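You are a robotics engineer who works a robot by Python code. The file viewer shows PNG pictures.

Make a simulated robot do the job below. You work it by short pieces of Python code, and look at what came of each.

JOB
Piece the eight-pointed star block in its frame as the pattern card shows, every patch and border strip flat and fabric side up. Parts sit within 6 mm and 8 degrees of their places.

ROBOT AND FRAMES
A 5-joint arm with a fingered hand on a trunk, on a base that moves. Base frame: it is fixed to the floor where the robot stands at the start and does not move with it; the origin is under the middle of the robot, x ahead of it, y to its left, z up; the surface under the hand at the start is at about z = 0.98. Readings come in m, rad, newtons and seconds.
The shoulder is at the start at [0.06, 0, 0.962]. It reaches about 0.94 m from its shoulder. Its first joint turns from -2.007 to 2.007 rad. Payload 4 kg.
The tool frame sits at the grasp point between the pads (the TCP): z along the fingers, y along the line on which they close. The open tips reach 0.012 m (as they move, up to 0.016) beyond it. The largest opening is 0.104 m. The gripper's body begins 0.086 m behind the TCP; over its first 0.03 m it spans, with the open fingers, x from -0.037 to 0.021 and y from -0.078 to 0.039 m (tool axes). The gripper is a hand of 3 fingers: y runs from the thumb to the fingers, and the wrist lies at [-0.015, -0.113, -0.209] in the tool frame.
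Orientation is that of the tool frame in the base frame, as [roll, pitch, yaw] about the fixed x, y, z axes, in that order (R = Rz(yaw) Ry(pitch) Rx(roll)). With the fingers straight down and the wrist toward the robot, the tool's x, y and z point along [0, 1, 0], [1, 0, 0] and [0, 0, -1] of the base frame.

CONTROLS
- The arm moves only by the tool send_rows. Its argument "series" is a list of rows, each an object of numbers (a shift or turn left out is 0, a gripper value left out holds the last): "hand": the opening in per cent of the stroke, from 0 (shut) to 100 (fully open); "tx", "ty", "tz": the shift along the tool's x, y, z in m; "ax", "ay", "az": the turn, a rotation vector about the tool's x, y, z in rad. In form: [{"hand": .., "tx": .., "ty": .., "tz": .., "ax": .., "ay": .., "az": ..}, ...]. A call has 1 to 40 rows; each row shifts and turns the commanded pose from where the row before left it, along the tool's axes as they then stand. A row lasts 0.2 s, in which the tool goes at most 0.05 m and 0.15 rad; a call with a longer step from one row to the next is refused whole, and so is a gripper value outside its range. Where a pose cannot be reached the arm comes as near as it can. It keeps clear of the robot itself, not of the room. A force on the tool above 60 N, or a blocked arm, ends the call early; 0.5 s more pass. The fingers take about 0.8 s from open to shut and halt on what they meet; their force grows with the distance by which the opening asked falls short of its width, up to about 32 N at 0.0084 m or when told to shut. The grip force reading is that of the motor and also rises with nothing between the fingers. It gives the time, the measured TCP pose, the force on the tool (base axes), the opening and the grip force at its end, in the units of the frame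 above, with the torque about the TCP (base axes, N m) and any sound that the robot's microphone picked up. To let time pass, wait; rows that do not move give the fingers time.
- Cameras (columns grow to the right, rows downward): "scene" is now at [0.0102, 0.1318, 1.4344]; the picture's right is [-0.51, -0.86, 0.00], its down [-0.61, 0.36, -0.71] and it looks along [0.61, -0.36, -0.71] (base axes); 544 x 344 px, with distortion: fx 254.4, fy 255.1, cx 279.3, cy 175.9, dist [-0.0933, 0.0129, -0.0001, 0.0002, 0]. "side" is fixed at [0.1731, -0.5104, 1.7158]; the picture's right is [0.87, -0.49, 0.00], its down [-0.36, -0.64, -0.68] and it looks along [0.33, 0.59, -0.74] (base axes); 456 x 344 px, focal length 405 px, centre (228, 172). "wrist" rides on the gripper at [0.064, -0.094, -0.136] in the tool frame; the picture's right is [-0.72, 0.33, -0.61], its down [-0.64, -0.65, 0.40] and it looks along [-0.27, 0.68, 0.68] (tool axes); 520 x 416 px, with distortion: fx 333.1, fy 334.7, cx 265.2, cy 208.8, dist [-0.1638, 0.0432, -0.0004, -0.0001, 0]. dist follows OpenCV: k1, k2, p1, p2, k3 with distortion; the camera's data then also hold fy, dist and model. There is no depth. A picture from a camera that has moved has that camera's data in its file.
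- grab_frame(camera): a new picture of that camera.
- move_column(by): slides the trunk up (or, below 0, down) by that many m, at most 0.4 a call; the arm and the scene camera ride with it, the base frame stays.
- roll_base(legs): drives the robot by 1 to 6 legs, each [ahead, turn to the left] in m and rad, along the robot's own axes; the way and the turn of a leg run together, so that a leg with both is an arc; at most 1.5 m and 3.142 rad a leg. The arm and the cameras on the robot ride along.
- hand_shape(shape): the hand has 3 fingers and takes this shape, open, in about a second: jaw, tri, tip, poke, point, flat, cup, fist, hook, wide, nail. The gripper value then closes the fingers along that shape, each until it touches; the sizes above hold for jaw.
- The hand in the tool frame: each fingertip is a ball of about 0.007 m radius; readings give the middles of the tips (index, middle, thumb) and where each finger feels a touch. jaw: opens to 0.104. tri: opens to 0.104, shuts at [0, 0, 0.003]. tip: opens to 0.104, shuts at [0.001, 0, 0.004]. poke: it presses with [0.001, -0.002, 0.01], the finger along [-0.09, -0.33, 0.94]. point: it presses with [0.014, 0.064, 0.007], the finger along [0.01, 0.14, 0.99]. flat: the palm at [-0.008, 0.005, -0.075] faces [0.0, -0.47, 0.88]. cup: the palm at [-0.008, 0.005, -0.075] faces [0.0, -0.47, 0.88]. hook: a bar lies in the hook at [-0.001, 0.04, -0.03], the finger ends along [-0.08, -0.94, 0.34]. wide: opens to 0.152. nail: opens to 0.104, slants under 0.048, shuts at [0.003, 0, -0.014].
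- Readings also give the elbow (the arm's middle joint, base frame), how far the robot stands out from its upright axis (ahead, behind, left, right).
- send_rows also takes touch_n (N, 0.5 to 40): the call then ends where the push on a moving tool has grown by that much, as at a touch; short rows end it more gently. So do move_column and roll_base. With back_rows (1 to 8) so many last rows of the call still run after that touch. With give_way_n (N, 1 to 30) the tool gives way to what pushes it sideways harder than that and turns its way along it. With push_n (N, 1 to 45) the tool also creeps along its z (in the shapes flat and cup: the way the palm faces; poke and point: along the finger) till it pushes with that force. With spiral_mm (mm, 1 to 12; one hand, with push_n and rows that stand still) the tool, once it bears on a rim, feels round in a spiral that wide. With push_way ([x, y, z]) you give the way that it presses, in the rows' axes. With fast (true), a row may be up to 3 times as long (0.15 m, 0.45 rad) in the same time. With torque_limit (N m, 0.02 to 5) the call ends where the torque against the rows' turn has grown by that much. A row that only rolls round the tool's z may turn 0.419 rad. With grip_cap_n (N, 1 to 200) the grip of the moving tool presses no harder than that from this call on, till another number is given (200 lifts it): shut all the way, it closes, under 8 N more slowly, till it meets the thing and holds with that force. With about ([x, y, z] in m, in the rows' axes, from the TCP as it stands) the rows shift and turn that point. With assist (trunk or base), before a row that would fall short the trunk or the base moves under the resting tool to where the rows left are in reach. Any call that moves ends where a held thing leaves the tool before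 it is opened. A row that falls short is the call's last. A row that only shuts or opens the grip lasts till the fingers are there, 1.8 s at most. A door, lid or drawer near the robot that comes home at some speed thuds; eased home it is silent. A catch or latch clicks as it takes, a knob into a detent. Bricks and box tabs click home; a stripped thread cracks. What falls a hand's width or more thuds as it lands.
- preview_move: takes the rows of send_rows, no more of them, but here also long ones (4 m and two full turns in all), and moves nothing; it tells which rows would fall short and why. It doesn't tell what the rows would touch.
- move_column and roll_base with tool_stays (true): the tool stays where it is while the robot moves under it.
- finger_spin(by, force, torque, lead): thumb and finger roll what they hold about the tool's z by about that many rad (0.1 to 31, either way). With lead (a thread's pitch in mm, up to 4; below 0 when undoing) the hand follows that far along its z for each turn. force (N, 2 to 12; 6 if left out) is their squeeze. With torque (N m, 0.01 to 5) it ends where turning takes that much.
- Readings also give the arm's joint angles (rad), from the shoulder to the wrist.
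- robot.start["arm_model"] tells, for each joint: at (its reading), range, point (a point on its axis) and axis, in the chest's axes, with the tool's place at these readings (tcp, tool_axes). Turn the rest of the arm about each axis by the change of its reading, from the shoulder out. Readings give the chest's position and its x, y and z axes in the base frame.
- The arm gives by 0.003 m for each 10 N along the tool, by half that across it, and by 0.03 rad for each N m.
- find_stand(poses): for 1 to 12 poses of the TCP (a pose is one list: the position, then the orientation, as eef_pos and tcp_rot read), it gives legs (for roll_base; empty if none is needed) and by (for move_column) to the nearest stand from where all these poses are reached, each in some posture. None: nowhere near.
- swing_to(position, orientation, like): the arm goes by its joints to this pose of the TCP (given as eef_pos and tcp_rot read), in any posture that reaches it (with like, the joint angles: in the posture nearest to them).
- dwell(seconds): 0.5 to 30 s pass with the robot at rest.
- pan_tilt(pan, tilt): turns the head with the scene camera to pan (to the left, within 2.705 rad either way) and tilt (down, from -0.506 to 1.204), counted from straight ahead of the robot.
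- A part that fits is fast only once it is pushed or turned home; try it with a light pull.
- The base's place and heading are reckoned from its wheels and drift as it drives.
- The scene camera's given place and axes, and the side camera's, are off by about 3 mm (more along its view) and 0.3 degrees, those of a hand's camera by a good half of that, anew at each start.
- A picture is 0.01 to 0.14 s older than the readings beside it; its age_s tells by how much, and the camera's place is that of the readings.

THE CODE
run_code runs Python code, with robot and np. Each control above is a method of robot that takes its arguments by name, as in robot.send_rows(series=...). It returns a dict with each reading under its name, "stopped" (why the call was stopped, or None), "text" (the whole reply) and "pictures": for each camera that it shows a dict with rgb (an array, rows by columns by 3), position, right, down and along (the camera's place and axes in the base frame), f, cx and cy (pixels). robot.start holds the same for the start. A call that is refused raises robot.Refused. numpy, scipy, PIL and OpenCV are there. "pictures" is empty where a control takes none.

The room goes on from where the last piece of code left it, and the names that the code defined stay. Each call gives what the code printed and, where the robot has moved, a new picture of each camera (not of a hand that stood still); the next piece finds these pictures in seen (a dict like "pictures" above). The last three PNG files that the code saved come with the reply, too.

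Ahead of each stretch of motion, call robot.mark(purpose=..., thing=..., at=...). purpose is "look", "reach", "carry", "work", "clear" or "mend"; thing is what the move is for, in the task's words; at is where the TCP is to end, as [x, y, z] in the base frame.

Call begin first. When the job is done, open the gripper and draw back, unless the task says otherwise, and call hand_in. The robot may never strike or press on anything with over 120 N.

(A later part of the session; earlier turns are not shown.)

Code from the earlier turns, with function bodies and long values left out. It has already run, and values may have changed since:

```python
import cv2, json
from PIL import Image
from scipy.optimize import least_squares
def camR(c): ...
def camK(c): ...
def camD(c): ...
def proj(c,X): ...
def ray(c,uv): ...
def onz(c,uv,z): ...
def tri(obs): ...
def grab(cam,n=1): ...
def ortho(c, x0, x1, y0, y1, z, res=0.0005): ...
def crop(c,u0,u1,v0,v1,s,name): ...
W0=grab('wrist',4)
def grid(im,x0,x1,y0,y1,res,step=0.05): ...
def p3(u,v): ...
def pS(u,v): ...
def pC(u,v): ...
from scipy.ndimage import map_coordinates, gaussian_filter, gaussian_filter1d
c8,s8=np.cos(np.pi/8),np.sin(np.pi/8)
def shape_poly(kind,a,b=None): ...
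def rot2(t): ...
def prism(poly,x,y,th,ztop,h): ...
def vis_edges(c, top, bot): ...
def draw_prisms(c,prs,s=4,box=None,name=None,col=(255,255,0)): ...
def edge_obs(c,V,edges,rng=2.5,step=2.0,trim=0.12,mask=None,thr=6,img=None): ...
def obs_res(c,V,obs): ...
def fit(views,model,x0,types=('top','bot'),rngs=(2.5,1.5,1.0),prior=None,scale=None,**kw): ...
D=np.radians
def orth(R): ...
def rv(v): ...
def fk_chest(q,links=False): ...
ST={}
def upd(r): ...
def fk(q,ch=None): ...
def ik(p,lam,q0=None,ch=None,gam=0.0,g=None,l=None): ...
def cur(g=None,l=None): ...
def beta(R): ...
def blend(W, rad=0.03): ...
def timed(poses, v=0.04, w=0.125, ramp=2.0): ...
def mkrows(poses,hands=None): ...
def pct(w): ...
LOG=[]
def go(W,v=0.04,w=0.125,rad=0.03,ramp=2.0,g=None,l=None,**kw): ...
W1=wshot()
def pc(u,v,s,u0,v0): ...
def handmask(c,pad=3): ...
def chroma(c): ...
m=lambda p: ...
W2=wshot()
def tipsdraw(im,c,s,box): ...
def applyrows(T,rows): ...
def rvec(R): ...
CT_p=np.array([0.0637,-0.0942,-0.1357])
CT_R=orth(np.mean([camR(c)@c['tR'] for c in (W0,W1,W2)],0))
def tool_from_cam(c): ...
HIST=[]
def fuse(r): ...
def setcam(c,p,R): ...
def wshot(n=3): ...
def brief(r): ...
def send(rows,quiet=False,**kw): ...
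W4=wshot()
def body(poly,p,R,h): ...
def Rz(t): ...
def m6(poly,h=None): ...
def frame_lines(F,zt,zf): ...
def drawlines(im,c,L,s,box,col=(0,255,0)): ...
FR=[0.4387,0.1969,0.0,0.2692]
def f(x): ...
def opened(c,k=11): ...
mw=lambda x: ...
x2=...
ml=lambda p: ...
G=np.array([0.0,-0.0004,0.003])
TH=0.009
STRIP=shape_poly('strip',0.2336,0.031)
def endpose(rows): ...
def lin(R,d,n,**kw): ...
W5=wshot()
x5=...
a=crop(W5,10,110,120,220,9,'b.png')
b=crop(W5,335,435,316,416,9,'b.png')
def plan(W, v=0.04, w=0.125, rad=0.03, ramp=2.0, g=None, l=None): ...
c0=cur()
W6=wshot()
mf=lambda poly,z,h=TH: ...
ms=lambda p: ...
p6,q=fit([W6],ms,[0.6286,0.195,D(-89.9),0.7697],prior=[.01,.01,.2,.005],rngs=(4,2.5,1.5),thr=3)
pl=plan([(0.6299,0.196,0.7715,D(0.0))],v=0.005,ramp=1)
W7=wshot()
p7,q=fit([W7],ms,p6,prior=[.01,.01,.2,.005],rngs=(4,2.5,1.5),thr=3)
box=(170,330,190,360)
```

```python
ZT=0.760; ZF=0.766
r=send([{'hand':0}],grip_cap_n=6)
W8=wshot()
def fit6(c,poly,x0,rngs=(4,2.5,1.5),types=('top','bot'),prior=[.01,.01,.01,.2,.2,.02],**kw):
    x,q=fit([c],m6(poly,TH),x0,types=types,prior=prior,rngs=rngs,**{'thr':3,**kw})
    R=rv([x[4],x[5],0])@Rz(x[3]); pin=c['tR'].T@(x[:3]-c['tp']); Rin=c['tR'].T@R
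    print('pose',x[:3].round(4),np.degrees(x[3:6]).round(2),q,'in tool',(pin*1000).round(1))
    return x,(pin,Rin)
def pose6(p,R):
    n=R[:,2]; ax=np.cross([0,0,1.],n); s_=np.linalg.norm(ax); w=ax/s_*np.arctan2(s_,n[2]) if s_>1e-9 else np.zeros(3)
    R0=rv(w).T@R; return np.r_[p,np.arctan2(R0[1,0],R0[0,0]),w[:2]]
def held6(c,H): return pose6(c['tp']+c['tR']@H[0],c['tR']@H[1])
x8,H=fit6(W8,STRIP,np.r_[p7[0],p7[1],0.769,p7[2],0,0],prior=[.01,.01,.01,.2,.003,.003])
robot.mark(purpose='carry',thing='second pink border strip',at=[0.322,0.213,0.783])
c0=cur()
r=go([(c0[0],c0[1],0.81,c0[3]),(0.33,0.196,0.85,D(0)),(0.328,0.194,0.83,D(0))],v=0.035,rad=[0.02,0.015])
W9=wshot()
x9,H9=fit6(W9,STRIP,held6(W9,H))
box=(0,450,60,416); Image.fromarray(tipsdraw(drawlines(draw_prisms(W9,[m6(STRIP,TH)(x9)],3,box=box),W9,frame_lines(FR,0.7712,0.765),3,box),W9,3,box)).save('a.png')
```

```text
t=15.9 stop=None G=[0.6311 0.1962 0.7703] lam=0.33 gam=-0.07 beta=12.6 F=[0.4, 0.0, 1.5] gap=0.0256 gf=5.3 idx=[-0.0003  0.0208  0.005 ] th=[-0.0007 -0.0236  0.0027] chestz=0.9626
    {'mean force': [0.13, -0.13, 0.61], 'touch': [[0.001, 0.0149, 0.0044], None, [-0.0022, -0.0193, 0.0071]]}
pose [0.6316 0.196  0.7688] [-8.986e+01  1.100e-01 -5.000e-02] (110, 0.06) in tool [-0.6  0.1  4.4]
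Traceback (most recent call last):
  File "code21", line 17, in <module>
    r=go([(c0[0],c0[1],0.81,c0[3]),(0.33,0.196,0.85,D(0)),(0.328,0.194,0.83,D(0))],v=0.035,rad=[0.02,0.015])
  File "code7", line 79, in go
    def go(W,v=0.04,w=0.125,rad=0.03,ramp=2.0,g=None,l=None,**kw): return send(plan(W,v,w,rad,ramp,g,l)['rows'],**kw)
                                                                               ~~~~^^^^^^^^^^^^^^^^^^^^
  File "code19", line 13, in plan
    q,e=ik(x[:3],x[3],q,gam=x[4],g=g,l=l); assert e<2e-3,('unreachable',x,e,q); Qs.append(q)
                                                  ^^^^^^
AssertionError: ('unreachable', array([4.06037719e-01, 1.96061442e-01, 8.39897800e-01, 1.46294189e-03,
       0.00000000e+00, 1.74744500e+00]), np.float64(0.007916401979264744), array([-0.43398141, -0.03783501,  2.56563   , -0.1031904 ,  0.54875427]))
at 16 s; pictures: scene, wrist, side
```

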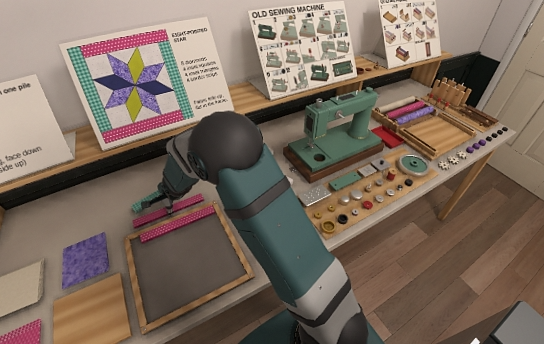

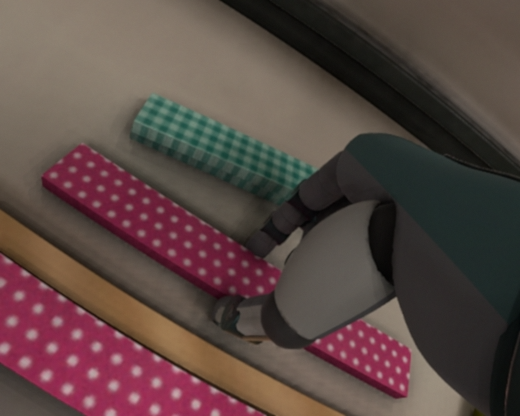

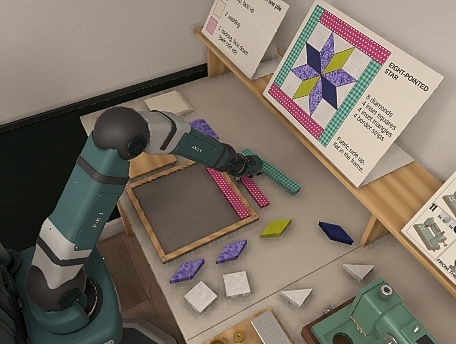

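```python
A_=0.0594
CEN=np.array([0.4387,0.1969])
def card(u,v): return CEN+np.array([v,-u])
TG={}
for k in range(8):
    t=D(22.5+45*k); TG[f'D{k+1}']=(*card(A_*c8*np.cos(t),A_*c8*np.sin(t)),t-np.pi/2)
e=A_/np.sqrt(2)+A_/2
for nm,(u,v) in dict(sFR=(e,e),sFL=(-e,e),sNL=(-e,-e),sNR=(e,-e)).items(): TG[nm]=(*card(u,v),0)
e=A_+2/3*A_/np.sqrt(2)
for nm,t in dict(tR=0,tF=90,tL=180,tN=270).items(): TG[nm]=(*card(e*np.cos(D(t)),e*np.sin(D(t))),D(t+90))
e=A_*(1+1/np.sqrt(2))+0.016
TG.update(pF=(*card(0.016,e),D(90)),pN=(*card(-0.016,-e),D(90)),cL=(*card(-e,0.016),0),cR=(*card(e,-0.016),0))
for k,v in TG.items(): print(k,np.round(v[:2],4),round(np.degrees(v[2]),1),end='; ')
def chest(xs,ys,dz,hd):
    R=Rz(hd); return np.array([xs,ys,0.9626+dz])-R@[0.06,0,0],R
def test(ch,x,y,lam,rev=False,z=0.777):
    sh=ch[0]+ch[1]@[0.06,0,0]; az=np.arctan2(y-sh[1],x-sh[0]); hd=np.arctan2(ch[1][1,0],ch[1][0,0])
    psi=(lam-az+np.pi/2)%np.pi-np.pi/2; lam=az+psi+(np.pi if rev else 0)
    q0=np.array([hd-az,0.9,1.8,-0.2,-psi]) if not rev else np.array([hd-az,1.0,1.2,1.5,np.sign(psi)*2.6])
    q,e=ik(np.array([x,y,z]),lam,q0,ch)
    return ('OK' if e<2e-3 else 'XX')+f'({np.degrees(psi):.0f},{q[2]:.2f})'
print()
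for dz in (0.2,0.25,0.3):
    ch=chest(0.06,0,dz,0)
    print('S',dz,'pN',test(ch,0.321,0.213,0),test(ch,0.321,0.213,0,z=0.82),'navy',test(ch,0.745,-0.1,0),'D4',test(ch,*TG['D4'][:2],0),'D8',test(ch,*TG['D8'][:2],0))
picks={'green':(0.609,-0.006,69),'purA':(0.464,-0.011,77),'purB':(0.336,-0.005,75),'sqA':(0.426,-0.1,72),'sqB':(0.333,-0.087,17),'tri1':(0.543,-0.2,44.5),'tri2':(0.722,-0.221,36),'teal':(0.717,0.189,13)}
places={'D1':45,'D2':45,'D3':90,'D5':45,'D6':45,'D7':90,'sFR':0,'sFL':90,'sNL':90,'sNR':90,'tR':67.5,'tL':67.5,'tF':22.5,'tN':22.5,'cL':90,'cR':90}
for xs,ys,dz in [(0.15,-0.3,0.25),(0.2,-0.25,0.25),(0.2,-0.3,0.25),(0.2,-0.2,0.3),(0.15,-0.25,0.25)]:
    ch=chest(xs,ys,dz,D(-20)); print('R',xs,ys,dz)
    print('  ',' '.join(k+test(ch,x,y,D(l)) for k,(x,y,l) in picks.items()))
    print('  ',' '.join(k+test(ch,*TG[k][:2],D(l)) for k,l in places.items()))
    print('   rev',' '.join(k+test(ch,*TG[k][:2],D(places[k]),True) for k in('tR','tN','tF','tL')),' '.join(k+test(ch,*picks[k][:2],D(picks[k][2]),True) for k in('tri1','tri2')))
```

```text
D1 [0.4597 0.1462] -67.5; D2 [0.4894 0.1759] -22.5; D3 [0.4894 0.2179] 22.5; D4 [0.4597 0.2476] 67.5; D5 [0.4177 0.2476] 112.5; D6 [0.388  0.2179] 157.5; D7 [0.388  0.1759] 202.5; D8 [0.4177 0.1462] 247.5; sFR [0.5104 0.1252] 0.0; sFL [0.5104 0.2686] 0.0; sNL [0.367  0.2686] 0.0; sNR [0.367  0.1252] 0.0; tR [0.4387 0.1095] 90.0; tF [0.5261 0.1969] 180.0; tL [0.4387 0.2843] 270.0; tN [0.3513 0.1969] 360.0; pF [0.5561 0.1809] 90.0; pN [0.3213 0.2129] 90.0; cL [0.4547 0.3143] 0.0; cR [0.4227 0.0795] 0.0; 
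S 0.2 pN OK(-39,2.55) XX(-39,2.57) navy OK(8,1.26) D4 OK(-32,2.21) D8 OK(-22,2.42)
S 0.25 pN OK(-39,2.43) OK(-39,2.54) navy OK(8,1.17) D4 OK(-32,2.11) D8 OK(-22,2.31)
S 0.3 pN OK(-39,2.29) OK(-39,2.41) navy OK(8,1.03) D4 OK(-32,2.00) D8 OK(-22,2.20)
R 0.15 -0.3 0.25
   greenOK(36,1.89) purAOK(34,2.23) purBOK(17,2.40) sqAOK(36,2.43) sqBOK(-32,2.53) tri1OK(30,2.28) tri2OK(28,1.75) tealOK(-28,0.93)
   D1OK(-10,1.83) D2OK(-10,1.68) D3OK(33,1.61) D5OK(-19,1.61) D6OK(-20,1.76) D7OK(27,1.90) sFROK(-50,1.87) sFLOK(32,1.37) sNLOK(21,1.60) sNROK(27,2.07) tROK(13,1.97) tLOK(4,1.38) tFOK(-30,1.60) tNOK(-45,1.95) cLOK(26,1.27) cROK(36,2.12)
   rev tROK(13,0.92) tNXX(-45,0.21) tFXX(-30,0.21) tLXX(4,0.21) tri1OK(30,1.30) tri2XX(28,0.21)
R 0.2 -0.25 0.25
   greenOK(38,2.11) purAOK(35,2.40) purBOK(14,2.54) sqAOK(38,2.55) sqBXX(-34,2.57) tri1OK(36,2.42) tri2OK(33,1.95) tealOK(-27,1.34)
   D1OK(-12,2.06) D2OK(-11,1.93) D3OK(32,1.86) D5OK(-21,1.86) D6OK(-23,1.99) D7OK(24,2.10) sFROK(-50,2.06) sFLOK(31,1.66) sNLOK(18,1.83) sNROK(24,2.25) tROK(11,2.18) tLOK(2,1.66) tFOK(-31,1.86) tNOK(-49,2.11) cLOK(24,1.57) cROK(34,2.30)
   rev tROK(11,1.35) tNXX(-49,0.21) tFXX(-31,0.21) tLXX(2,0.21) tri1OK(36,1.43) tri2XX(33,0.21)
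R 0.2 -0.3 0.25
   greenOK(33,2.01) purAOK(29,2.31) purBOK(10,2.45) sqAOK(30,2.50) sqBOK(-41,2.55) tri1OK(28,2.39) tri2OK(27,1.91) tealOK(-30,1.19)
   D1OK(-15,1.93) D2OK(-14,1.79) D3OK(29,1.69) D5OK(-23,1.70) D6OK(-25,1.84) D7OK(22,1.95) sFROK(-54,1.91) sFLOK(29,1.46) sNLOK(16,1.65) sNROK(21,2.12) tROK(8,2.05) tLOK(-0,1.47) tFOK(-34,1.73) tNOK(-51,1.98) cLOK(23,1.35) cROK(30,2.19)
   rev tROK(8,1.12) tNXX(-51,0.21) tFXX(-34,0.21) tLXX(-0,0.21) tri1OK(28,1.55) tri2XX(27,0.21)
R 0.2 -0.2 0.3
   greenOK(44,2.05) purAOK(41,2.32) purBOK(20,2.47) sqAOK(48,2.37) sqBOK(-23,2.52) tri1OK(45,2.27) tri2OK(38,1.86) tealOK(-24,1.35)
   D1OK(-8,2.07) D2OK(-7,1.95) D3OK(35,1.89) D5OK(-19,1.89) D6OK(-21,2.01) D7OK(27,2.12) sFROK(-46,2.04) sFLOK(34,1.71) sNLOK(20,1.89) sNROK(27,2.25) tROK(15,2.18) tLOK(4,1.73) tFOK(-28,1.86) tNOK(-47,2.09) cLOK(26,1.65) cROK(39,2.26)
   rev tROK(15,1.41) tNXX(-47,0.21) tFXX(-28,0.21) tLXX(4,0.21) tri1OK(45,0.80) tri2XX(38,0.21)
R 0.15 -0.25 0.25
   greenOK(41,1.99) purAOK(40,2.31) purBOK(22,2.49) sqAOK(43,2.47) sqBXX(-25,2.57) tri1OK(37,2.31) tri2OK(33,1.78) tealOK(-25,1.11)
   D1OK(-7,1.96) D2OK(-6,1.82) D3OK(36,1.78) D5OK(-17,1.77) D6OK(-18,1.91) D7OK(29,2.05) sFROK(-46,1.99) sFLOK(35,1.57) sNLOK(23,1.78) sNROK(30,2.20) tROK(16,2.10) tLOK(6,1.58) tFOK(-27,1.73) tNOK(-43,2.08) cLOK(28,1.49) cROK(40,2.24)
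   rev tROK(16,1.16) tNXX(-43,0.21) tFXX(-27,0.21) tLXX(6,0.21) tri1OK(37,1.16) tri2XX(33,0.21)
at 16 s; pictures: none, as the robot has not moved
```

```python
def azim(p,ch=None):
    cp,cR=(ST['cp'],ST['cR']) if ch is None else ch
    sh=cp+cR@[0.06,0,0]; return np.arctan2(p[1]-sh[1],p[0]-sh[0])
def lam_flat(p,b=None,ch=None):
    # closing-line heading at p that keeps the hand's lean at b degrees
    b=beta(ST['R']) if b is None else b
    cp,cR=(ST['cp'],ST['cR']) if ch is None else ch
    sh=cp+cR@[0.06,0,0]; r_=np.hypot(p[0]-sh[0],p[1]-sh[1])
    psi=-np.arctan(np.sin(D(b))*0.79864/0.60181)
    R=Rz(psi)@rv([-D(b),0,0])@np.array([[0,1,0],[1,0,0],[0,0,-1.]])
    off=(R@(G-np.array([-0.01513,-0.07141,-0.15324])))[1]
    return azim(p,ch)-np.arcsin(off/r_)+psi
c0=cur(); print(np.degrees(lam_flat(c0[:3])),np.degrees(c0[3]))
B0=beta(ST['R']); pm=np.array([0.44,0.2,0.797])
robot.mark(purpose='carry',thing='second pink border strip',at=[0.322,0.213,0.783])
r=go([(c0[0],c0[1],0.80,c0[3]),(0.55,0.198,0.80,lam_flat([0.55,0.198])),(*pm,lam_flat(pm))],v=0.035,rad=0.02)
r=robot.move_column(by=0.25,tool_stays=True); fuse(r); brief(r)
W9=wshot()
x9,H9=fit6(W9,STRIP,held6(W9,H))
box=(0,450,20,416); Image.fromarray(tipsdraw(drawlines(draw_prisms(W9,[m6(STRIP,TH)(x9)],3,box=box),W9,frame_lines(FR,0.7712,0.765),3,box),W9,3,box)).save('a.png')
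```

```text
6.457554269633663 0.331889666736288
t=18.1 stop=None G=[0.4395 0.1997 0.7953] lam=16.49 gam=0.12 beta=6.4 F=[0.7, 0.3, 0.0] gap=0.0265 gf=6.1 idx=[0.0004 0.0198 0.004 ] th=[-0.0004 -0.0222  0.0023] chestz=0.9626
    {'touch': [[0.0005, 0.0148, 0.0038], None, [0.0002, -0.0158, 0.0031]]}
t=22.4 stop=None G=[0.4396 0.1998 0.7939] lam=16.45 gam=0.02 beta=6.4 F=[-0.5, 0.3, 0.9] gap=0.0265 gf=5.9 idx=[0.0004 0.0198 0.004 ] th=[-0.0004 -0.0222  0.0023] chestz=1.2104
    {'touch': [[-0.0012, 0.0147, 0.0047], None, [-0.0002, -0.0154, 0.0029]]}
pose [0.4397 0.1989 0.7933] [-73.22  -5.22  -1.89] (111, 0.1) in tool [-1.  -0.5  3.5]
at 22 s; pictures: scene, wrist, side, a.png
```

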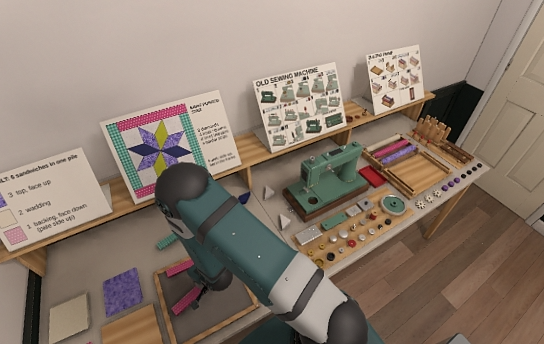

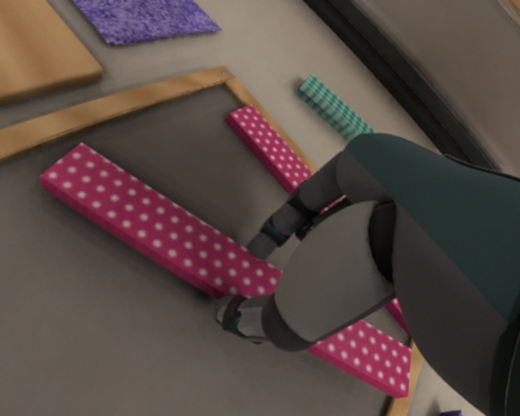

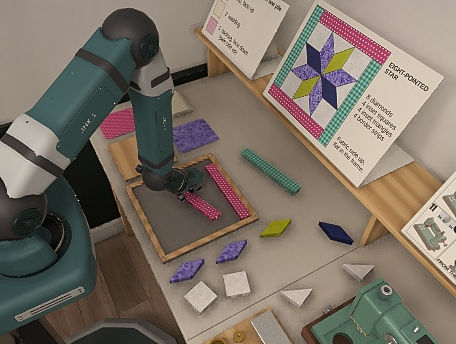

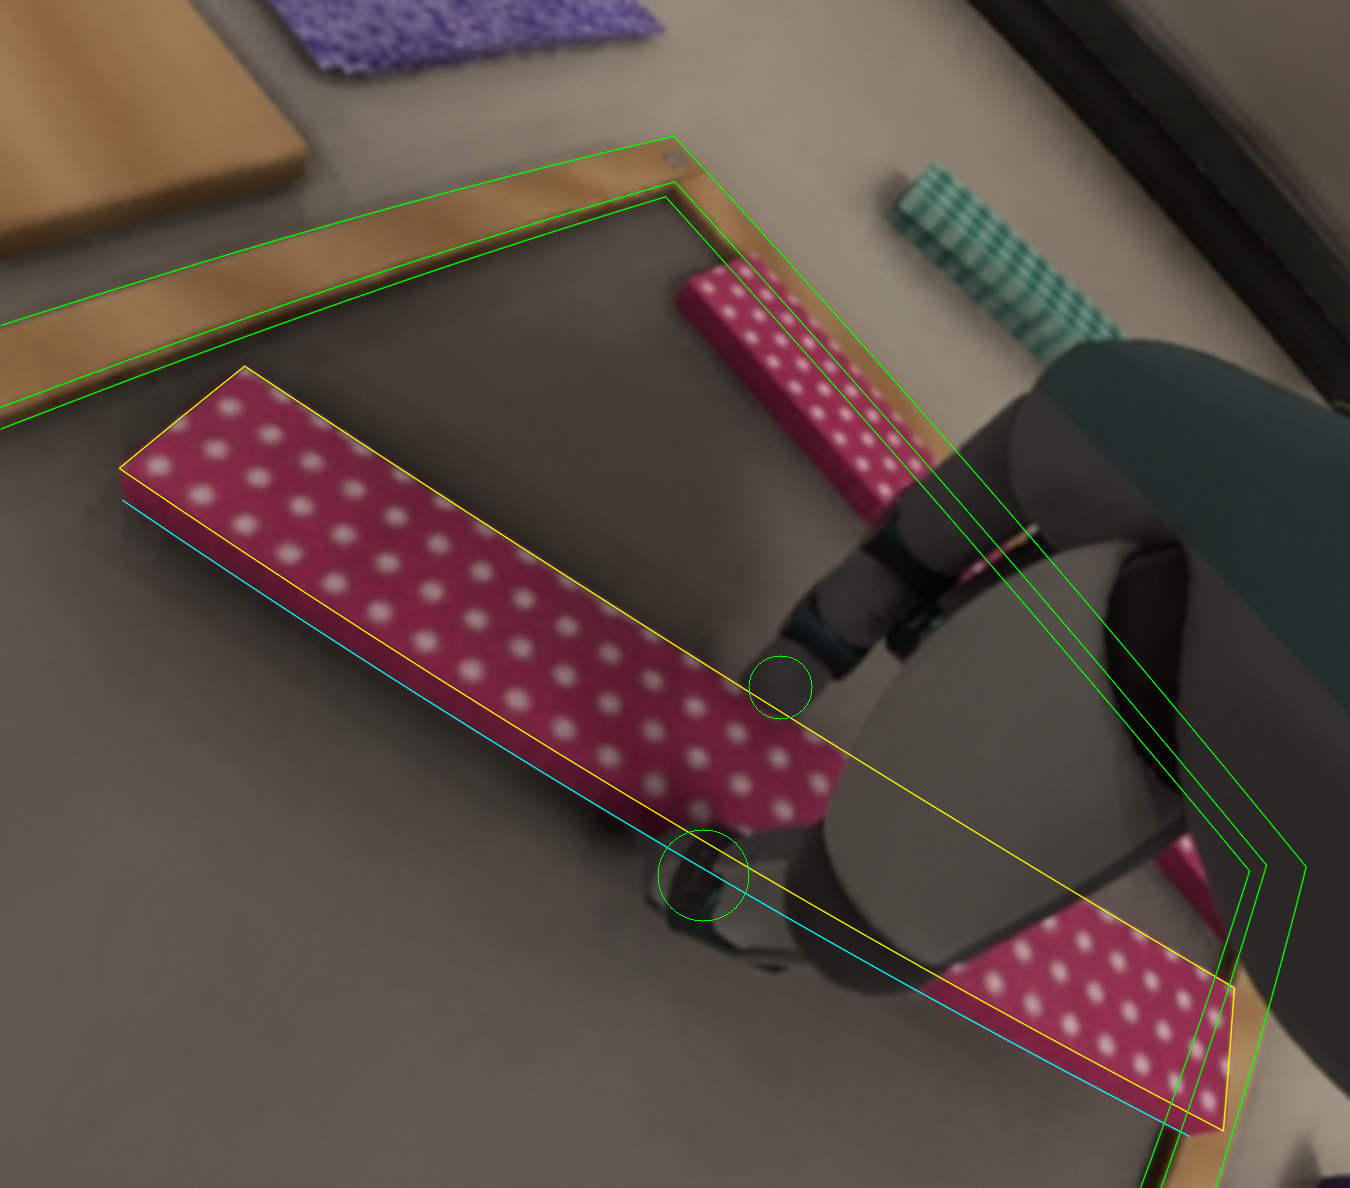

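```python
from scipy.optimize import brentq
def lam_flat(p,b=None,ch=None,q0=None):
    b=beta(ST['R']) if b is None else b; p=np.array(p,float)
    if len(p)==2: p=np.r_[p,0.78]
    az=azim(p,ch); hd=np.arctan2((ST['cR'] if ch is None else ch[1])[1,0],(ST['cR'] if ch is None else ch[1])[0,0])
    lam=az-np.arctan(np.sin(D(b))*1.327)
    for i in range(6):
        q,e=ik(p,lam,np.array([hd-az,0.9,1.8,-0.2,az-lam]),ch); bb=beta(fk(q,ch)[1])
        if abs(bb-b)<0.02: break
        lam+=D(bb-b)*1.327*np.cos(D(bb))*np.cos(lam-az)**2
    return lam
def show(pl,H=None,poly=None,every=1):
    for q in pl['Q'][::every]:
        t,R=fk(q); s_=f"{np.round(t+R@G,4)} lam={np.degrees(np.arctan2(R[1,1],R[0,1])):.1f} b={beta(R):.1f}"
        if H is not None: s_+=f" low={body(poly,t+R@H[0],R@H[1],TH)[1][:,2].min():.4f}"
        print(s_)
pm=np.array([0.41,0.204,0.7815]); lf=lam_flat(pm,12.2); print(np.degrees(lf))
pl=plan([(0.42,0.203,0.790,lam_flat([0.42,0.203],12.0)),(*pm,lf)],v=0.005,w=0.05,rad=0.005,ramp=1); show(pl,H9,STRIP)
r=send(pl['rows']+lin(endpose(pl['rows'])[1],[0,0,-0.008],8),touch_n=2.0)
W10=wshot()
x10,H10=fit6(W10,STRIP,held6(W10,H9))
box=(0,450,20,416); Image.fromarray(tipsdraw(drawlines(draw_prisms(W10,[m6(STRIP,TH)(x10),ms([0.5556,0.18,D(-90.2),0.7767])],3,box=box),W10,frame_lines(FR,0.7712,0.765),3,box),W10,3,box)).save('a.png')
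```

```text
10.889398760459136
[0.4373 0.2002 0.7934] lam=15.7 b=7.1 low=0.7739
[0.4327 0.201  0.7925] lam=14.3 b=8.4 low=0.7755
[0.4281 0.2017 0.7916] lam=12.9 b=9.7 low=0.7772
[0.4235 0.2024 0.7907] lam=11.5 b=11.0 low=0.7789
[0.4191 0.2031 0.789 ] lam=10.6 b=11.9 low=0.7790
[0.4154 0.2035 0.7861] lam=10.6 b=12.1 low=0.7760
[0.4118 0.2038 0.783 ] lam=10.8 b=12.2 low=0.7728
[0.41   0.204  0.7815] lam=10.9 b=12.2 low=0.7712
t=26.0 stop=stopped in row 16: the force on the tool changed by as much as was asked; the commanded pose now lies on the row's line, as far along as the tool got G=[0.4107 0.2054 0.7776] lam=11.19 gam=0.00 beta=12.0 F=[-0.9, -0.7, 1.0] gap=0.0265 gf=6.1 idx=[0.0004 0.0198 0.004 ] th=[-0.0004 -0.0222  0.0023] chestz=1.2103
    {'touch': [[-0.0004, 0.0146, 0.0036], None, [0.0, -0.016, 0.0032]], 'stopped in row 16': "the force on the tool changed by as much as was asked; the commanded pose now lies on the row's line, as far along as the tool got"}
pose [0.4109 0.2048 0.7771] [-78.6    0.15  -0.11] (112, 0.07) in tool [-0.8 -0.4  3.4]
at 26 s; pictures: scene, wrist, side, a.png
```

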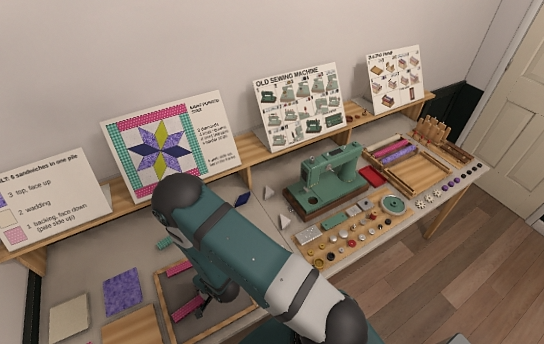

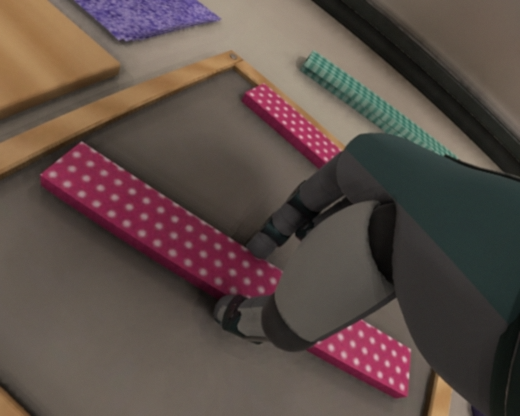

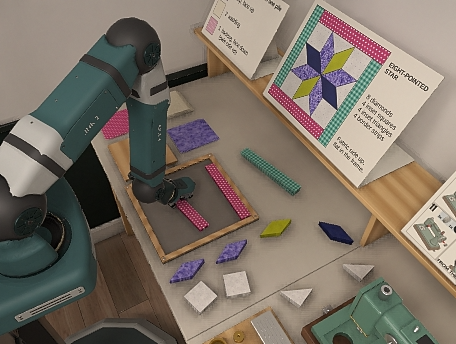

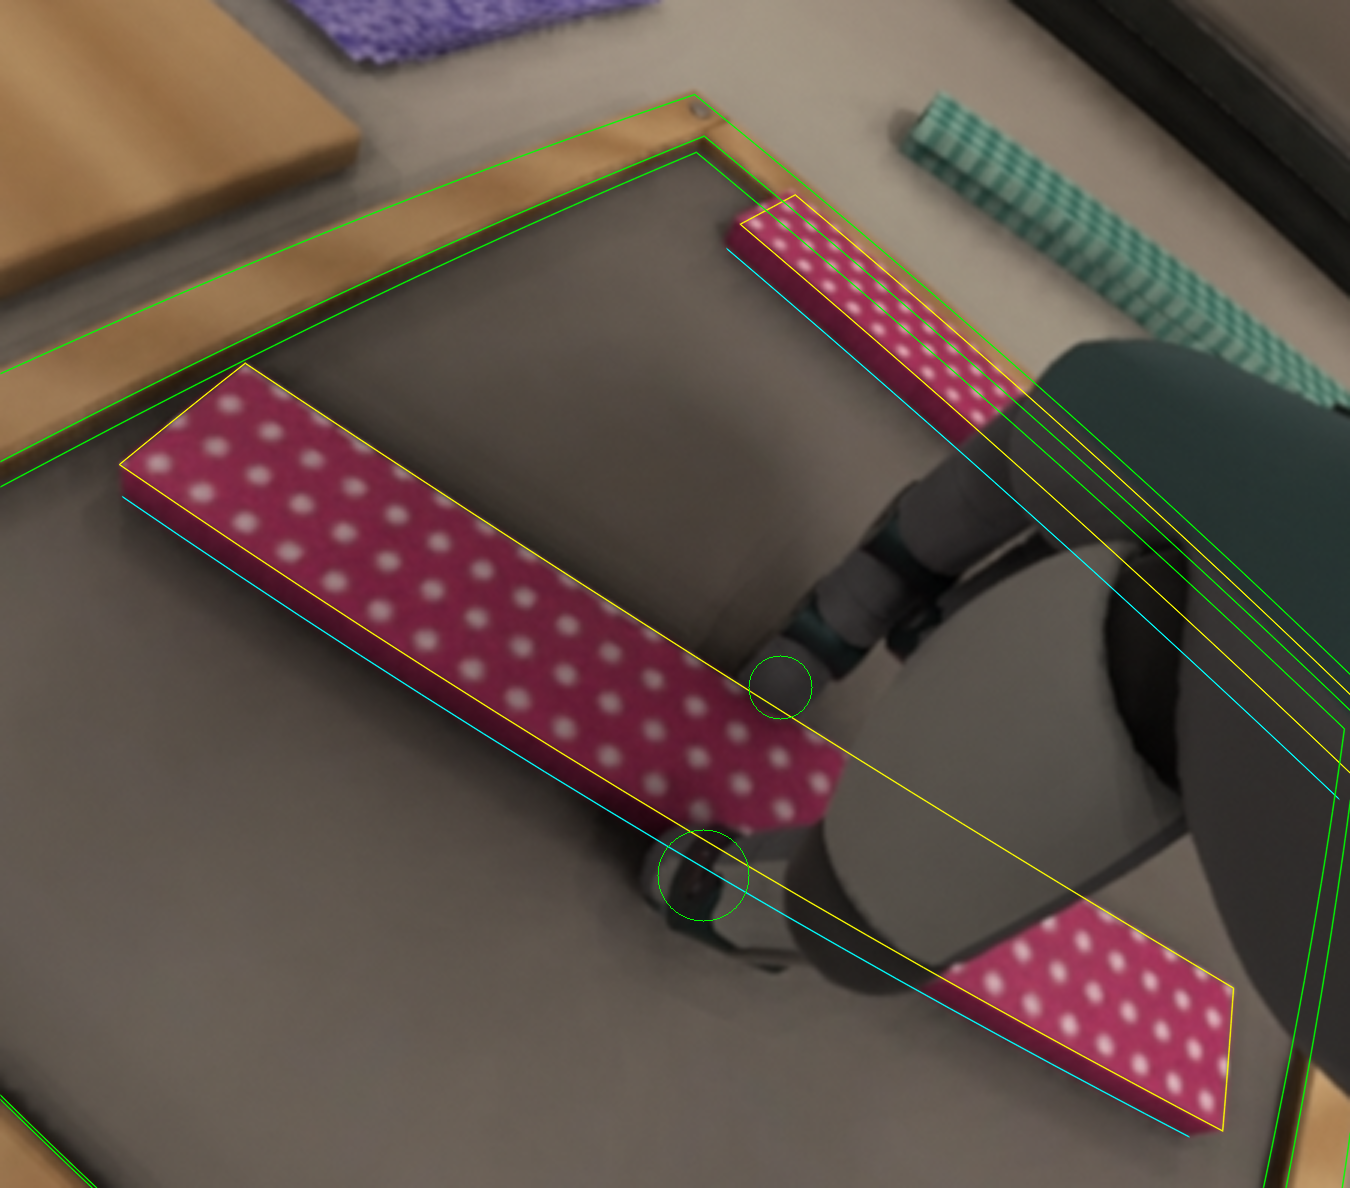

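```python
ZF=0.768; ZP=ZF+TH
pl=plan([(0.344,0.208,0.778,D(0))],v=0.012,w=0.06)
print(len(pl['rows']))
r=send(pl['rows'])
W11=wshot()
c0=cur()
x11,H11=fit6(W11,STRIP,np.r_[c0[0],c0[1],ZP,D(-90),0,0],rngs=(8,5,2.5,1.5))
box=(0,450,20,416); Image.fromarray(tipsdraw(drawlines(draw_prisms(W11,[m6(STRIP,TH)(x11)],3,box=box),W11,frame_lines(FR,0.773,0.768),3,box),W11,3,box)).save('a.png')
```

```text
8
t=27.9 stop=None G=[0.344  0.208  0.7779] lam=0.09 gam=0.08 beta=26.2 F=[0.2, -0.1, 2.9] gap=0.0264 gf=6.3 idx=[0.0004 0.0198 0.004 ] th=[ 0.0001 -0.0206  0.0035] chestz=1.2103
    {'touch': [[-0.0001, 0.0155, 0.0053], None, [-0.0005, -0.0171, 0.0056]]}
pose [0.3604 0.2262 0.7546] [-8.882e+01  2.000e-02 -4.000e-02] (96, 0.08) in tool [ 6.1 16.  31.9]
at 28 s; pictures: scene, wrist, side, a.png
```

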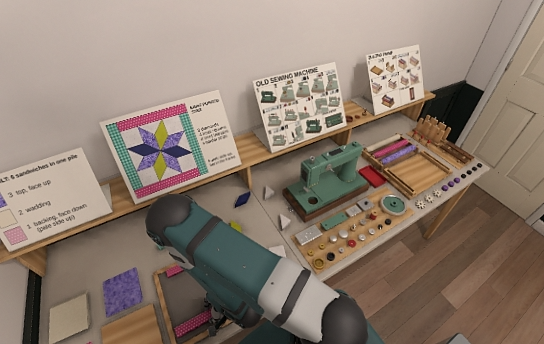

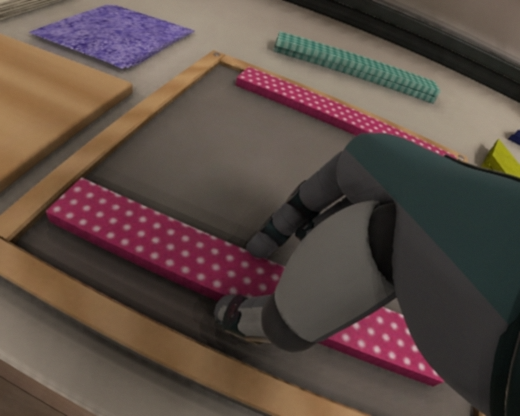

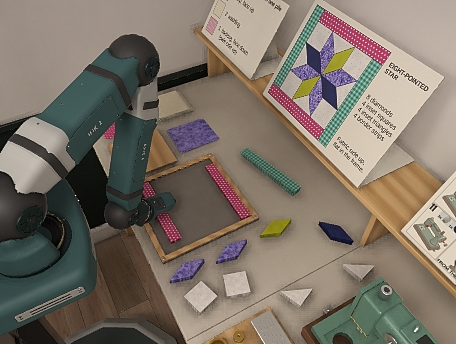

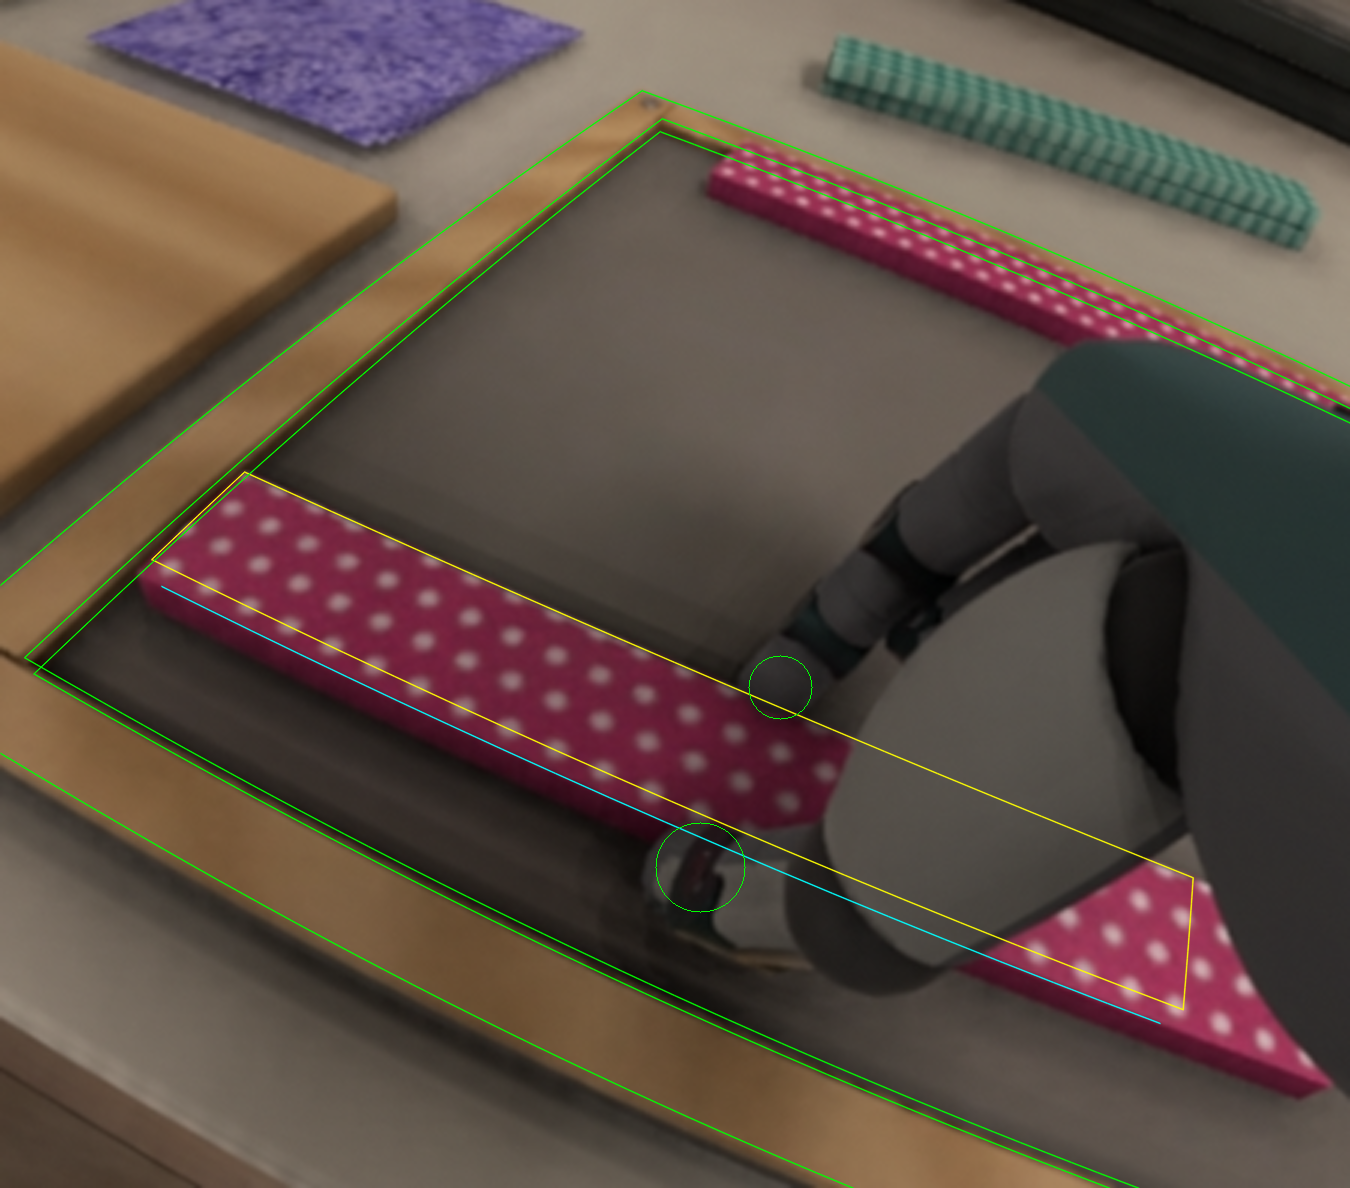

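```python
def camadj(c,d,mount=np.zeros(6)):
    R=rv(d[3:])@c['tR']; p=c['tp']+d[:3]
    o={k:c[k] for k in('f','fy','cx','cy','dist')}; o['position']=p+R@(CT_p+mount[:3]); M=CT_R@rv(mount[3:]).T@R.T; o['right'],o['down'],o['along']=M; o['tp']=p;o['tR']=R
    for k in('rgb','mask','tips'): o[k]=c[k]
    return o
def occl(c,prs,pad=3):
    m=np.zeros(c['rgb'].shape[:2],np.uint8)
    for top,bot in prs:
        V=np.vstack([top,bot]); n=len(top)
        X=np.vstack([V[i]+np.linspace(0,1,12)[:,None]*(V[(i+1)%n+(n if i>=n else 0)]-V[i]) for i in range(2*n)])
        Y=(X-c['position'])@camR(c).T; ok=(Y[:,2]>0.02)&((Y[:,0]**2+Y[:,1]**2)<2.0*Y[:,2]**2)
        if ok.sum()>3: cv2.fillConvexPoly(m,cv2.convexHull(np.round(proj(c,X[ok])).astype(np.int32)),1)
    if pad<0: return cv2.erode(m,np.ones((-2*pad+1,-2*pad+1),np.uint8))>0
    return cv2.dilate(m,np.ones((2*pad+1,2*pad+1),np.uint8))>0
def frameV(F):
    cx,cy,th,S,zb,wo,zo,ei=F; sq=np.array([[1,1],[-1,1],[-1,-1],[1,-1]])
    return np.vstack([np.c_[sq*s_@rot2(th).T+[cx,cy],np.full(4,z)] for s_,z in((S/2,zb),(S/2+wo,zo),(S/2+ei,zo))])
def frame_edges(c,F):
    V=frameV(F); E=[]
    for i in range(4):
        j=(i+1)%4; mid=(V[i]+V[j])/2; out=np.r_[mid[:2]-F[:2],0]; out/=np.linalg.norm(out)
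        d=(mid-c['position'])@out; hgt=c['position'][2]-mid[2]
        if d>0.25*hgt: E.append((i,j,'wall'))
        if d<-0.05*hgt: E.append((8+i,8+j,'sil'))
        if d+0.016>0.0: E.append((4+i,4+j,'out'))
    return E
def seg_obs(c,V,E,rng,mask,thr=4,step=4.0,img=None,trim=0.03):
    # like edge_obs, for long edges that leave the picture
    im=c['rgb'].astype(float) if img is None else img; H_,W_=im.shape[:2]; offs=np.arange(-rng-1,rng+1.01,0.25); obs=[]
    for i,j,t in E:
        ss=np.linspace(trim,1-trim,200); X=V[i]+ss[:,None]*(V[j]-V[i]); Y=(X-c['position'])@camR(c).T
        ok=(Y[:,2]>0.02)&((Y[:,0]**2+Y[:,1]**2)<1.6*Y[:,2]**2)
        uv=proj(c,X); ok&=(uv[:,0]>5)&(uv[:,0]<W_-6)&(uv[:,1]>5)&(uv[:,1]<H_-6)
        tg=np.gradient(uv,axis=0); last=None; sel=[]
        for k in np.where(ok)[0]:
            if mask[int(uv[k,1]),int(uv[k,0])]: continue
            if last is None or np.linalg.norm(uv[k]-last)>=step: sel.append(k); last=uv[k]
        if not sel: continue
        p=uv[sel]; tg=tg[sel]/np.linalg.norm(tg[sel],axis=1,keepdims=True); nr=np.c_[-tg[:,1],tg[:,0]]
        pts=p[:,None,None]+offs[None,:,None,None]*nr[:,None,None]+np.array([-1.5,-.5,.5,1.5])[None,None,:,None]*tg[:,None,None]
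        prof=np.stack([map_coordinates(im[...,k],[pts[...,1],pts[...,0]],order=1,mode='nearest').mean(2) for k in range(im.shape[2])],-1)
        g=np.linalg.norm(gaussian_filter1d(prof,2.4,axis=1,order=1),axis=2)*4
        for a in range(len(sel)):
            k=4+np.argmax(g[a,4:-4]); gg=g[a]
            if gg[k]<thr or gg[k]<gg[k-1] or gg[k]<gg[k+1]: continue
            d=0.5*(gg[k-1]-gg[k+1])/(gg[k-1]-2*gg[k]+gg[k+1]+1e-9)
            obs.append((i,j,ss[sel[a]],p[a]+(offs[k]+0.25*d)*nr[a],nr[a],gg[k]))
    return obs
def pack(obs): return None if not obs else (np.array([o[0] for o in obs]),np.array([o[1] for o in obs]),np.array([o[2] for o in obs])[:,None],np.array([o[3] for o in obs]),np.array([o[4] for o in obs]))
def pres(c,V,P):
    if P is None: return np.zeros(0)
    I,J,s_,uv,nr=P; return ((proj(c,V[I]+s_*(V[J]-V[I]))-uv)*nr).sum(1)
p11,q=fit([W11],mf(STRIP,ZP),[0.344,0.207,D(-89)],prior=[.01,.01,.2],rngs=(6,4,2.5,1.5),thr=3); print(p11.round(4),np.degrees(p11[2]),q)
for c in (W0,W1,W2): c['mask']=handmask(c)
sp=lambda p,z=ZP: prism(STRIP,p[0],p[1],p[2],z,TH)
# views: (picture, prisms that hide things, sees far strip, [(free strip pose, z)])
VW=[(W0,[],False),(W1,[],False),(W4,[m6(STRIP,TH)(x2[:6])],False),(W5,[],True),(W6,[],True),(W7,[],True),(W9,[m6(STRIP,TH)(x9)],True),(W10,[m6(STRIP,TH)(x10)],True),(W11,[sp(p11)],True)]
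F0=np.array([0.4387,0.1969,0,0.2685,0.7715,0.016,0.773,0.0005]); PF0=np.array([0.5556,0.1803,D(-90.2),0.2336,0.031])
X0=np.r_[F0,PF0,np.zeros(6),np.zeros(6*len(VW))]
SIG=np.r_[[.003,.003,.01,.003,.002,.002,.002,.001],[.003,.003,.02,.002,.001],[.0015]*3+[.003]*3,([.0005]*3+[.001]*3)*len(VW)]
def unp(x): return x[:8],x[8:13],x[13:19],x[19:].reshape(-1,6)
def farp(PF): return prism(shape_poly('strip',PF[3],PF[4]),PF[0],PF[1],PF[2],ZP,TH)
x=X0.copy()
for rng in (3.5,2,1.5):
    F,PF,mt,ds=unp(x); OB=[]
    for (c,oc,fs),d in zip(VW,ds):
        cc=camadj(c,d,mt); m0=c['mask']|occl(cc,oc); m1=m0|occl(cc,[farp(PF)] if fs else [])
        o1=pack(seg_obs(cc,frameV(F),frame_edges(cc,F),rng,m1,step=6))
        o2=pack(seg_obs(cc,np.vstack(farp(PF)),[e for e in vis_edges(cc,*farp(PF)) if e[2]!='inner'],rng,m0,step=4,trim=0.06)) if fs else None
        OB.append((o1,o2))
    def f(x):
        F,PF,mt,ds=unp(x); V1=frameV(F); V2=np.vstack(farp(PF)); r_=[]
        for (c,_,_),d,(o1,o2) in zip(VW,ds,OB):
            cc=camadj(c,d,mt); r_+=[pres(cc,V1,o1),pres(cc,V2,o2)]
        r_=np.concatenate(r_); r_=np.sign(r_)*np.sqrt(np.log1p((r_/0.5)**2))*0.5
        return np.r_[r_/0.8,(x-X0)/SIG]
    s=least_squares(f,x,x_scale=SIG,max_nfev=15); x=s.x
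F,PF,mt,ds=unp(x); cov=np.linalg.inv(s.jac.T@s.jac)
print('F',F.round(4),'\n sd',np.sqrt(np.diag(cov))[:19].round(4),'\nPF',PF.round(4),np.degrees(PF[2]),'mount',(mt*1000).round(1)); print((ds*1000).round(1)); print(len(s.fun),np.median(np.abs(s.fun))*0.8)
```

```text
[ 0.3445  0.2085 -1.5508] -88.85251937559656 (86, 0.12)
F [ 0.4382  0.1961 -0.0024  0.2688  0.772   0.016   0.7736  0.0012] 
 sd [0.0011 0.001  0.0021 0.0009 0.0005 0.0004 0.0002 0.0006 0.0011 0.001
 0.0022 0.0006 0.0001 0.001  0.0011 0.0005 0.0013 0.0014 0.002 ] 
PF [ 0.5561  0.1806 -1.5813  0.2347  0.0311] -90.5998708266555 mount [ 0.   0.4 -1.7  1.7 -0.3  3. ]
[[-0.  -0.   0.   0.  -0.  -0. ]
 [-0.2  0.  -0.1  0.   0.  -0.1]
 [-0.3 -0.1  0.2  0.1  0.1 -0.2]
 [-0.1  0.3  0.  -0.2  0.1  0.9]
 [ 0.6 -0.   0.4  0.   0.  -0.1]
 [-0.3  0.  -0.3 -0.  -0.1 -0.3]
 [ 0.1  0.4  0.4  0.6 -0.1 -0.5]
 [-0.  -0.3 -0.4 -0.1  0.  -0.2]
 [ 0.2 -0.3 -0.1 -0.4  0.3  0.3]]
1091 0.1023710564992568
at 28 s; pictures: none, as the robot has not moved
```

```python
MOUNT=mt.copy(); FRM=F.copy()
CTg_p,CTg_R=CT_p.copy(),CT_R.copy()          # as the robot reports it
def tool_from_cam(c):
    R=camR(c).T@CTg_R; return c['position']-R@CTg_p,R
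CT_p=CT_p+MOUNT[:3]; CT_R=CT_R@rv(MOUNT[3:]).T
STRIP=shape_poly('strip',0.2346,0.0311); DIA=shape_poly('dia',0.0584); SQ=shape_poly('sq',0.0588); TRI=shape_poly('tri',0.0583)
PC={'pF':dict(poly=STRIP,x=np.r_[PF[:2],ZP,PF[2],0,0],h=TH)}
def pbody(P,x=None):
    x=P['x'] if x is None else x; return body(P['poly'],x[:3],rv([x[4],x[5],0])@Rz(x[3]),P['h'])
def rails():
    cx,cy,th,S=FRM[:4]; out=[]
    for k in range(4):
        t=th+k*np.pi/2; c_=np.array([cx,cy])+rot2(t)@[S/2+0.008,0]; out.append(prism(shape_poly('strip',0.0150,S+0.031),*c_,t,0.7733,0.013))
    return out
def halfspaces(top,bot,shr=0.0003):
    cen=(top.mean(0)+bot.mean(0))/2; up=top.mean(0)-bot.mean(0); up/=np.linalg.norm(up); N=[up,-up]; d=[up@top[0],-up@bot[0]]
    for i in range(len(top)):
        n=np.cross(top[(i+1)%len(top)]-top[i],up); n/=np.linalg.norm(n)
        if n@(top[i]-cen)<0: n=-n
        N.append(n); d.append(n@top[i])
    return np.array(N),np.array(d)-shr
def hidden(o,X,HS):
    hid=np.zeros(len(X),bool)
    for N,d in HS:
        a=(X-o)@N.T; b=d-N@o
        with np.errstate(divide='ignore',invalid='ignore'): t=b/a
        t0=np.where(a<0,t,-np.inf).max(1); t1=np.where(a>0,t,np.inf).min(1)
        hid|=(t0<t1)&(t0<1)&(t1>0)
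    return hid
def vis_obs(c,V,E,rng,HS,**kw):
    o=seg_obs(c,V,E,rng,c['mask'],**kw)
    if not o: return o
    X=np.array([V[a[0]]+a[2]*(V[a[1]]-V[a[0]]) for a in o]); hid=hidden(c['position'],X,HS)
    return [a for a,h in zip(o,hid) if not h]
def solve(c,free=(),tilt=(),rngs=(4,2.5,1.5),sig=0.004,sigang=0.08,campri=(0.0005,0.001),use=None,frame=True,types=('top','bot'),thr=3,setst=True,sigz=0.003,quiet=False):
    # free: lying pieces (x,y,yaw); tilt: held pieces (6 dof); other pieces and the frame are landmarks
    names=[n for n in PC if use is None or n in use or n in free or n in tilt]
    idx={}; x0=[np.zeros(6)]; sg=[np.r_[[campri[0]]*3,[campri[1]]*3]]; k=6
    for n in names:
        idx[n]=slice(k,k+6); k+=6; x0.append(PC[n]['x'])
        sg.append(np.r_[sig,sig,sigz,sigang,0.03,0.03] if n in tilt else np.r_[sig,sig,1e-5,sigang,1e-4,1e-4] if n in free else np.r_[4e-4,4e-4,1e-5,0.006,1e-4,1e-4])
    x0=np.concatenate(x0); sg=np.concatenate(sg); x=x0.copy()
    act=np.where(sg>1.5e-4)[0]
    for rng in rngs:
        cc=camadj(c,x[:6]); B={n:pbody(PC[n],x[idx[n]] if n in idx else None) for n in PC}; HS={n:halfspaces(*B[n]) for n in PC}; HR=[halfspaces(*b) for b in rails()]
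        OB={}
        for n in names:
            E=[e for e in vis_edges(cc,*B[n]) if e[2] in PC[n].get('types',types)]
            mv=n in free or n in tilt
            OB[n]=pack(vis_obs(cc,np.vstack(B[n]),E,rng if mv else min(rng,max(2.0,campri[0]*2500)),[HS[m_] for m_ in PC if m_!=n]+HR,thr=thr,step=2.5 if mv else 5,trim=0.06))
        VF=frameV(FRM); OF=pack(vis_obs(cc,VF,frame_edges(cc,FRM),min(rng,max(2.5,campri[0]*2500)),[halfspaces(*B[n],shr=-0.0015) for n in PC],step=6)) if frame else None
        live=[n for n in names if OB[n] is not None]
        act=np.array([i for i in np.where(sg>1.5e-4)[0] if i<6 or names[(i-6)//6] in live])
        def f(y):
            z=x.copy(); z[act]=y; cc=camadj(c,z[:6])
            r_=np.concatenate([pres(cc,VF,OF)]+[pres(cc,np.vstack(pbody(PC[n],z[idx[n]])),OB[n]) for n in live])
            r_=np.sign(r_)*np.sqrt(np.log1p((r_/0.5)**2))*0.5
            return np.r_[r_/0.6,((z-x0)/sg)[act]]
        s=least_squares(f,x[act],x_scale=sg[act],max_nfev=12); x[act]=s.x
    cc=camadj(c,x[:6])
    if not quiet: print('cam corr',(x[:6]*1000).round(1),'frame pts',0 if OF is None else len(OF[0]))
    for n in list(free)+list(tilt):
        P=PC[n]; P['x']=x[idx[n]].copy(); r_=pres(cc,np.vstack(pbody(P)),OB[n])
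        print(n,P['x'][:3].round(4),np.degrees(P['x'][3:]).round(2),'n',len(r_),'res',np.median(np.abs(r_)).round(2) if len(r_) else None,'in tool',(cc['tR'].T@(P['x'][:3]-cc['tp'])*1000).round(1))
    if setst: ST['p'],ST['R']=cc['tp'],cc['tR']
    return cc
def overlay(c,s=3,box=(0,450,20,416),name='a.png',fr=True,tips=True):
    u0,u1,v0,v1=box; im=cv2.resize(c['rgb'][v0:v1,u0:u1],None,fx=s,fy=s,interpolation=cv2.INTER_CUBIC).copy()
    B={n:pbody(PC[n]) for n in PC}; HS={n:halfspaces(*B[n]) for n in PC}
    def dl(a,b,hs,col):
        X=a+np.linspace(0,1,41)[:,None]*(b-a); Y=(X-c['position'])@camR(c).T
        ok=(Y[:,2]>0.02)&((Y[:,0]**2+Y[:,1]**2)<1.6*Y[:,2]**2)&~hidden(c['position'],X,hs)
        uv=proj(c,X); pts=np.round(((uv-[u0,v0]+.5)*s-.5)*16)
        for k in range(0,40):
            if ok[k] and ok[k+1] and k%4!=3 and not ('mask' in c and 0<=uv[k,1]<416 and 0<=uv[k,0]<520 and c['mask'][int(uv[k,1]),int(uv[k,0])]): cv2.line(im,tuple(int(v) for v in pts[k]),tuple(int(v) for v in pts[k+1]),col,1,cv2.LINE_AA,4)
    for n in PC:
        V=np.vstack(B[n])
        for i,j,t in vis_edges(c,*B[n]): dl(V[i],V[j],[HS[m_] for m_ in PC if m_!=n],(0,255,255) if t=='bot' else (255,255,0))
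    if fr:
        VF=frameV(FRM)
        for i,j,t in frame_edges(c,FRM): dl(VF[i],VF[j],list(HS.values()),(0,255,0))
    if tips and 'tips' in c: tipsdraw(im,c,s,box)
    if name: Image.fromarray(im).save(name)
    return im
def Rof(x): return rv([x[4],x[5],0])@Rz(x[3])
def grasped(n): return ST['R'].T@(PC[n]['x'][:3]-ST['p']),ST['R'].T@Rof(PC[n]['x'])
def ride(n,H): PC[n]['x']=pose6(ST['p']+ST['R']@H[0],ST['R']@H[1])
def wrap(a,m=2*np.pi): return (a+m/2)%m-m/2
def goal(n,tx,ty,tth,sym=2*np.pi):
    # grip point and closing-line heading that put piece n at (tx,ty,tth)
    c0=cur(); x=PC[n]['x']; d=wrap(tth-x[3],sym); g_=np.array([tx,ty])+rot2(d)@(c0[:2]-x[:2]); return g_[0],g_[1],c0[3]+d
PC['pN']=dict(poly=STRIP,x=np.r_[p11[:2],ZP,p11[2],0,0],h=TH)
W11=wshot(); cc=solve(W11,free=['pN']); overlay(cc)
gx,gy,gl=goal('pN',0.3201,0.2127,D(-90.14)); print(gx,gy,np.degrees(gl))
c0=cur(); H=grasped('pN')
pl=plan([(c0[0]-0.002,c0[1],0.7855,c0[3]),(gx,gy,0.7855,gl)],v=0.008,w=0.05,rad=0.004); show(pl,H,STRIP)
```

```text
cam corr [ 0.3 -0.  -0.4 -0.6 -0.4  0.2] frame pts 155
pN [0.3453 0.2076 0.777 ] [-88.94   0.     0.  ] n 133 res 0.18 in tool [-0.5  0.6  3.2]
0.3191100008860093 0.21308991266943053 -1.0952690697371164
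[0.3439 0.208  0.7793] lam=0.1 b=26.4 low=0.7695
[0.3416 0.2082 0.7845] lam=0.1 b=26.6 low=0.7741
[0.3342 0.2098 0.7855] lam=-0.3 b=27.9 low=0.7724
[0.3267 0.2114 0.7855] lam=-0.7 b=29.4 low=0.7694
[0.321  0.2127 0.7855] lam=-1.0 b=30.6 low=0.7671
[0.3191 0.2131 0.7855] lam=-1.1 b=31.0 low=0.7663
at 28 s; pictures: a.png
```

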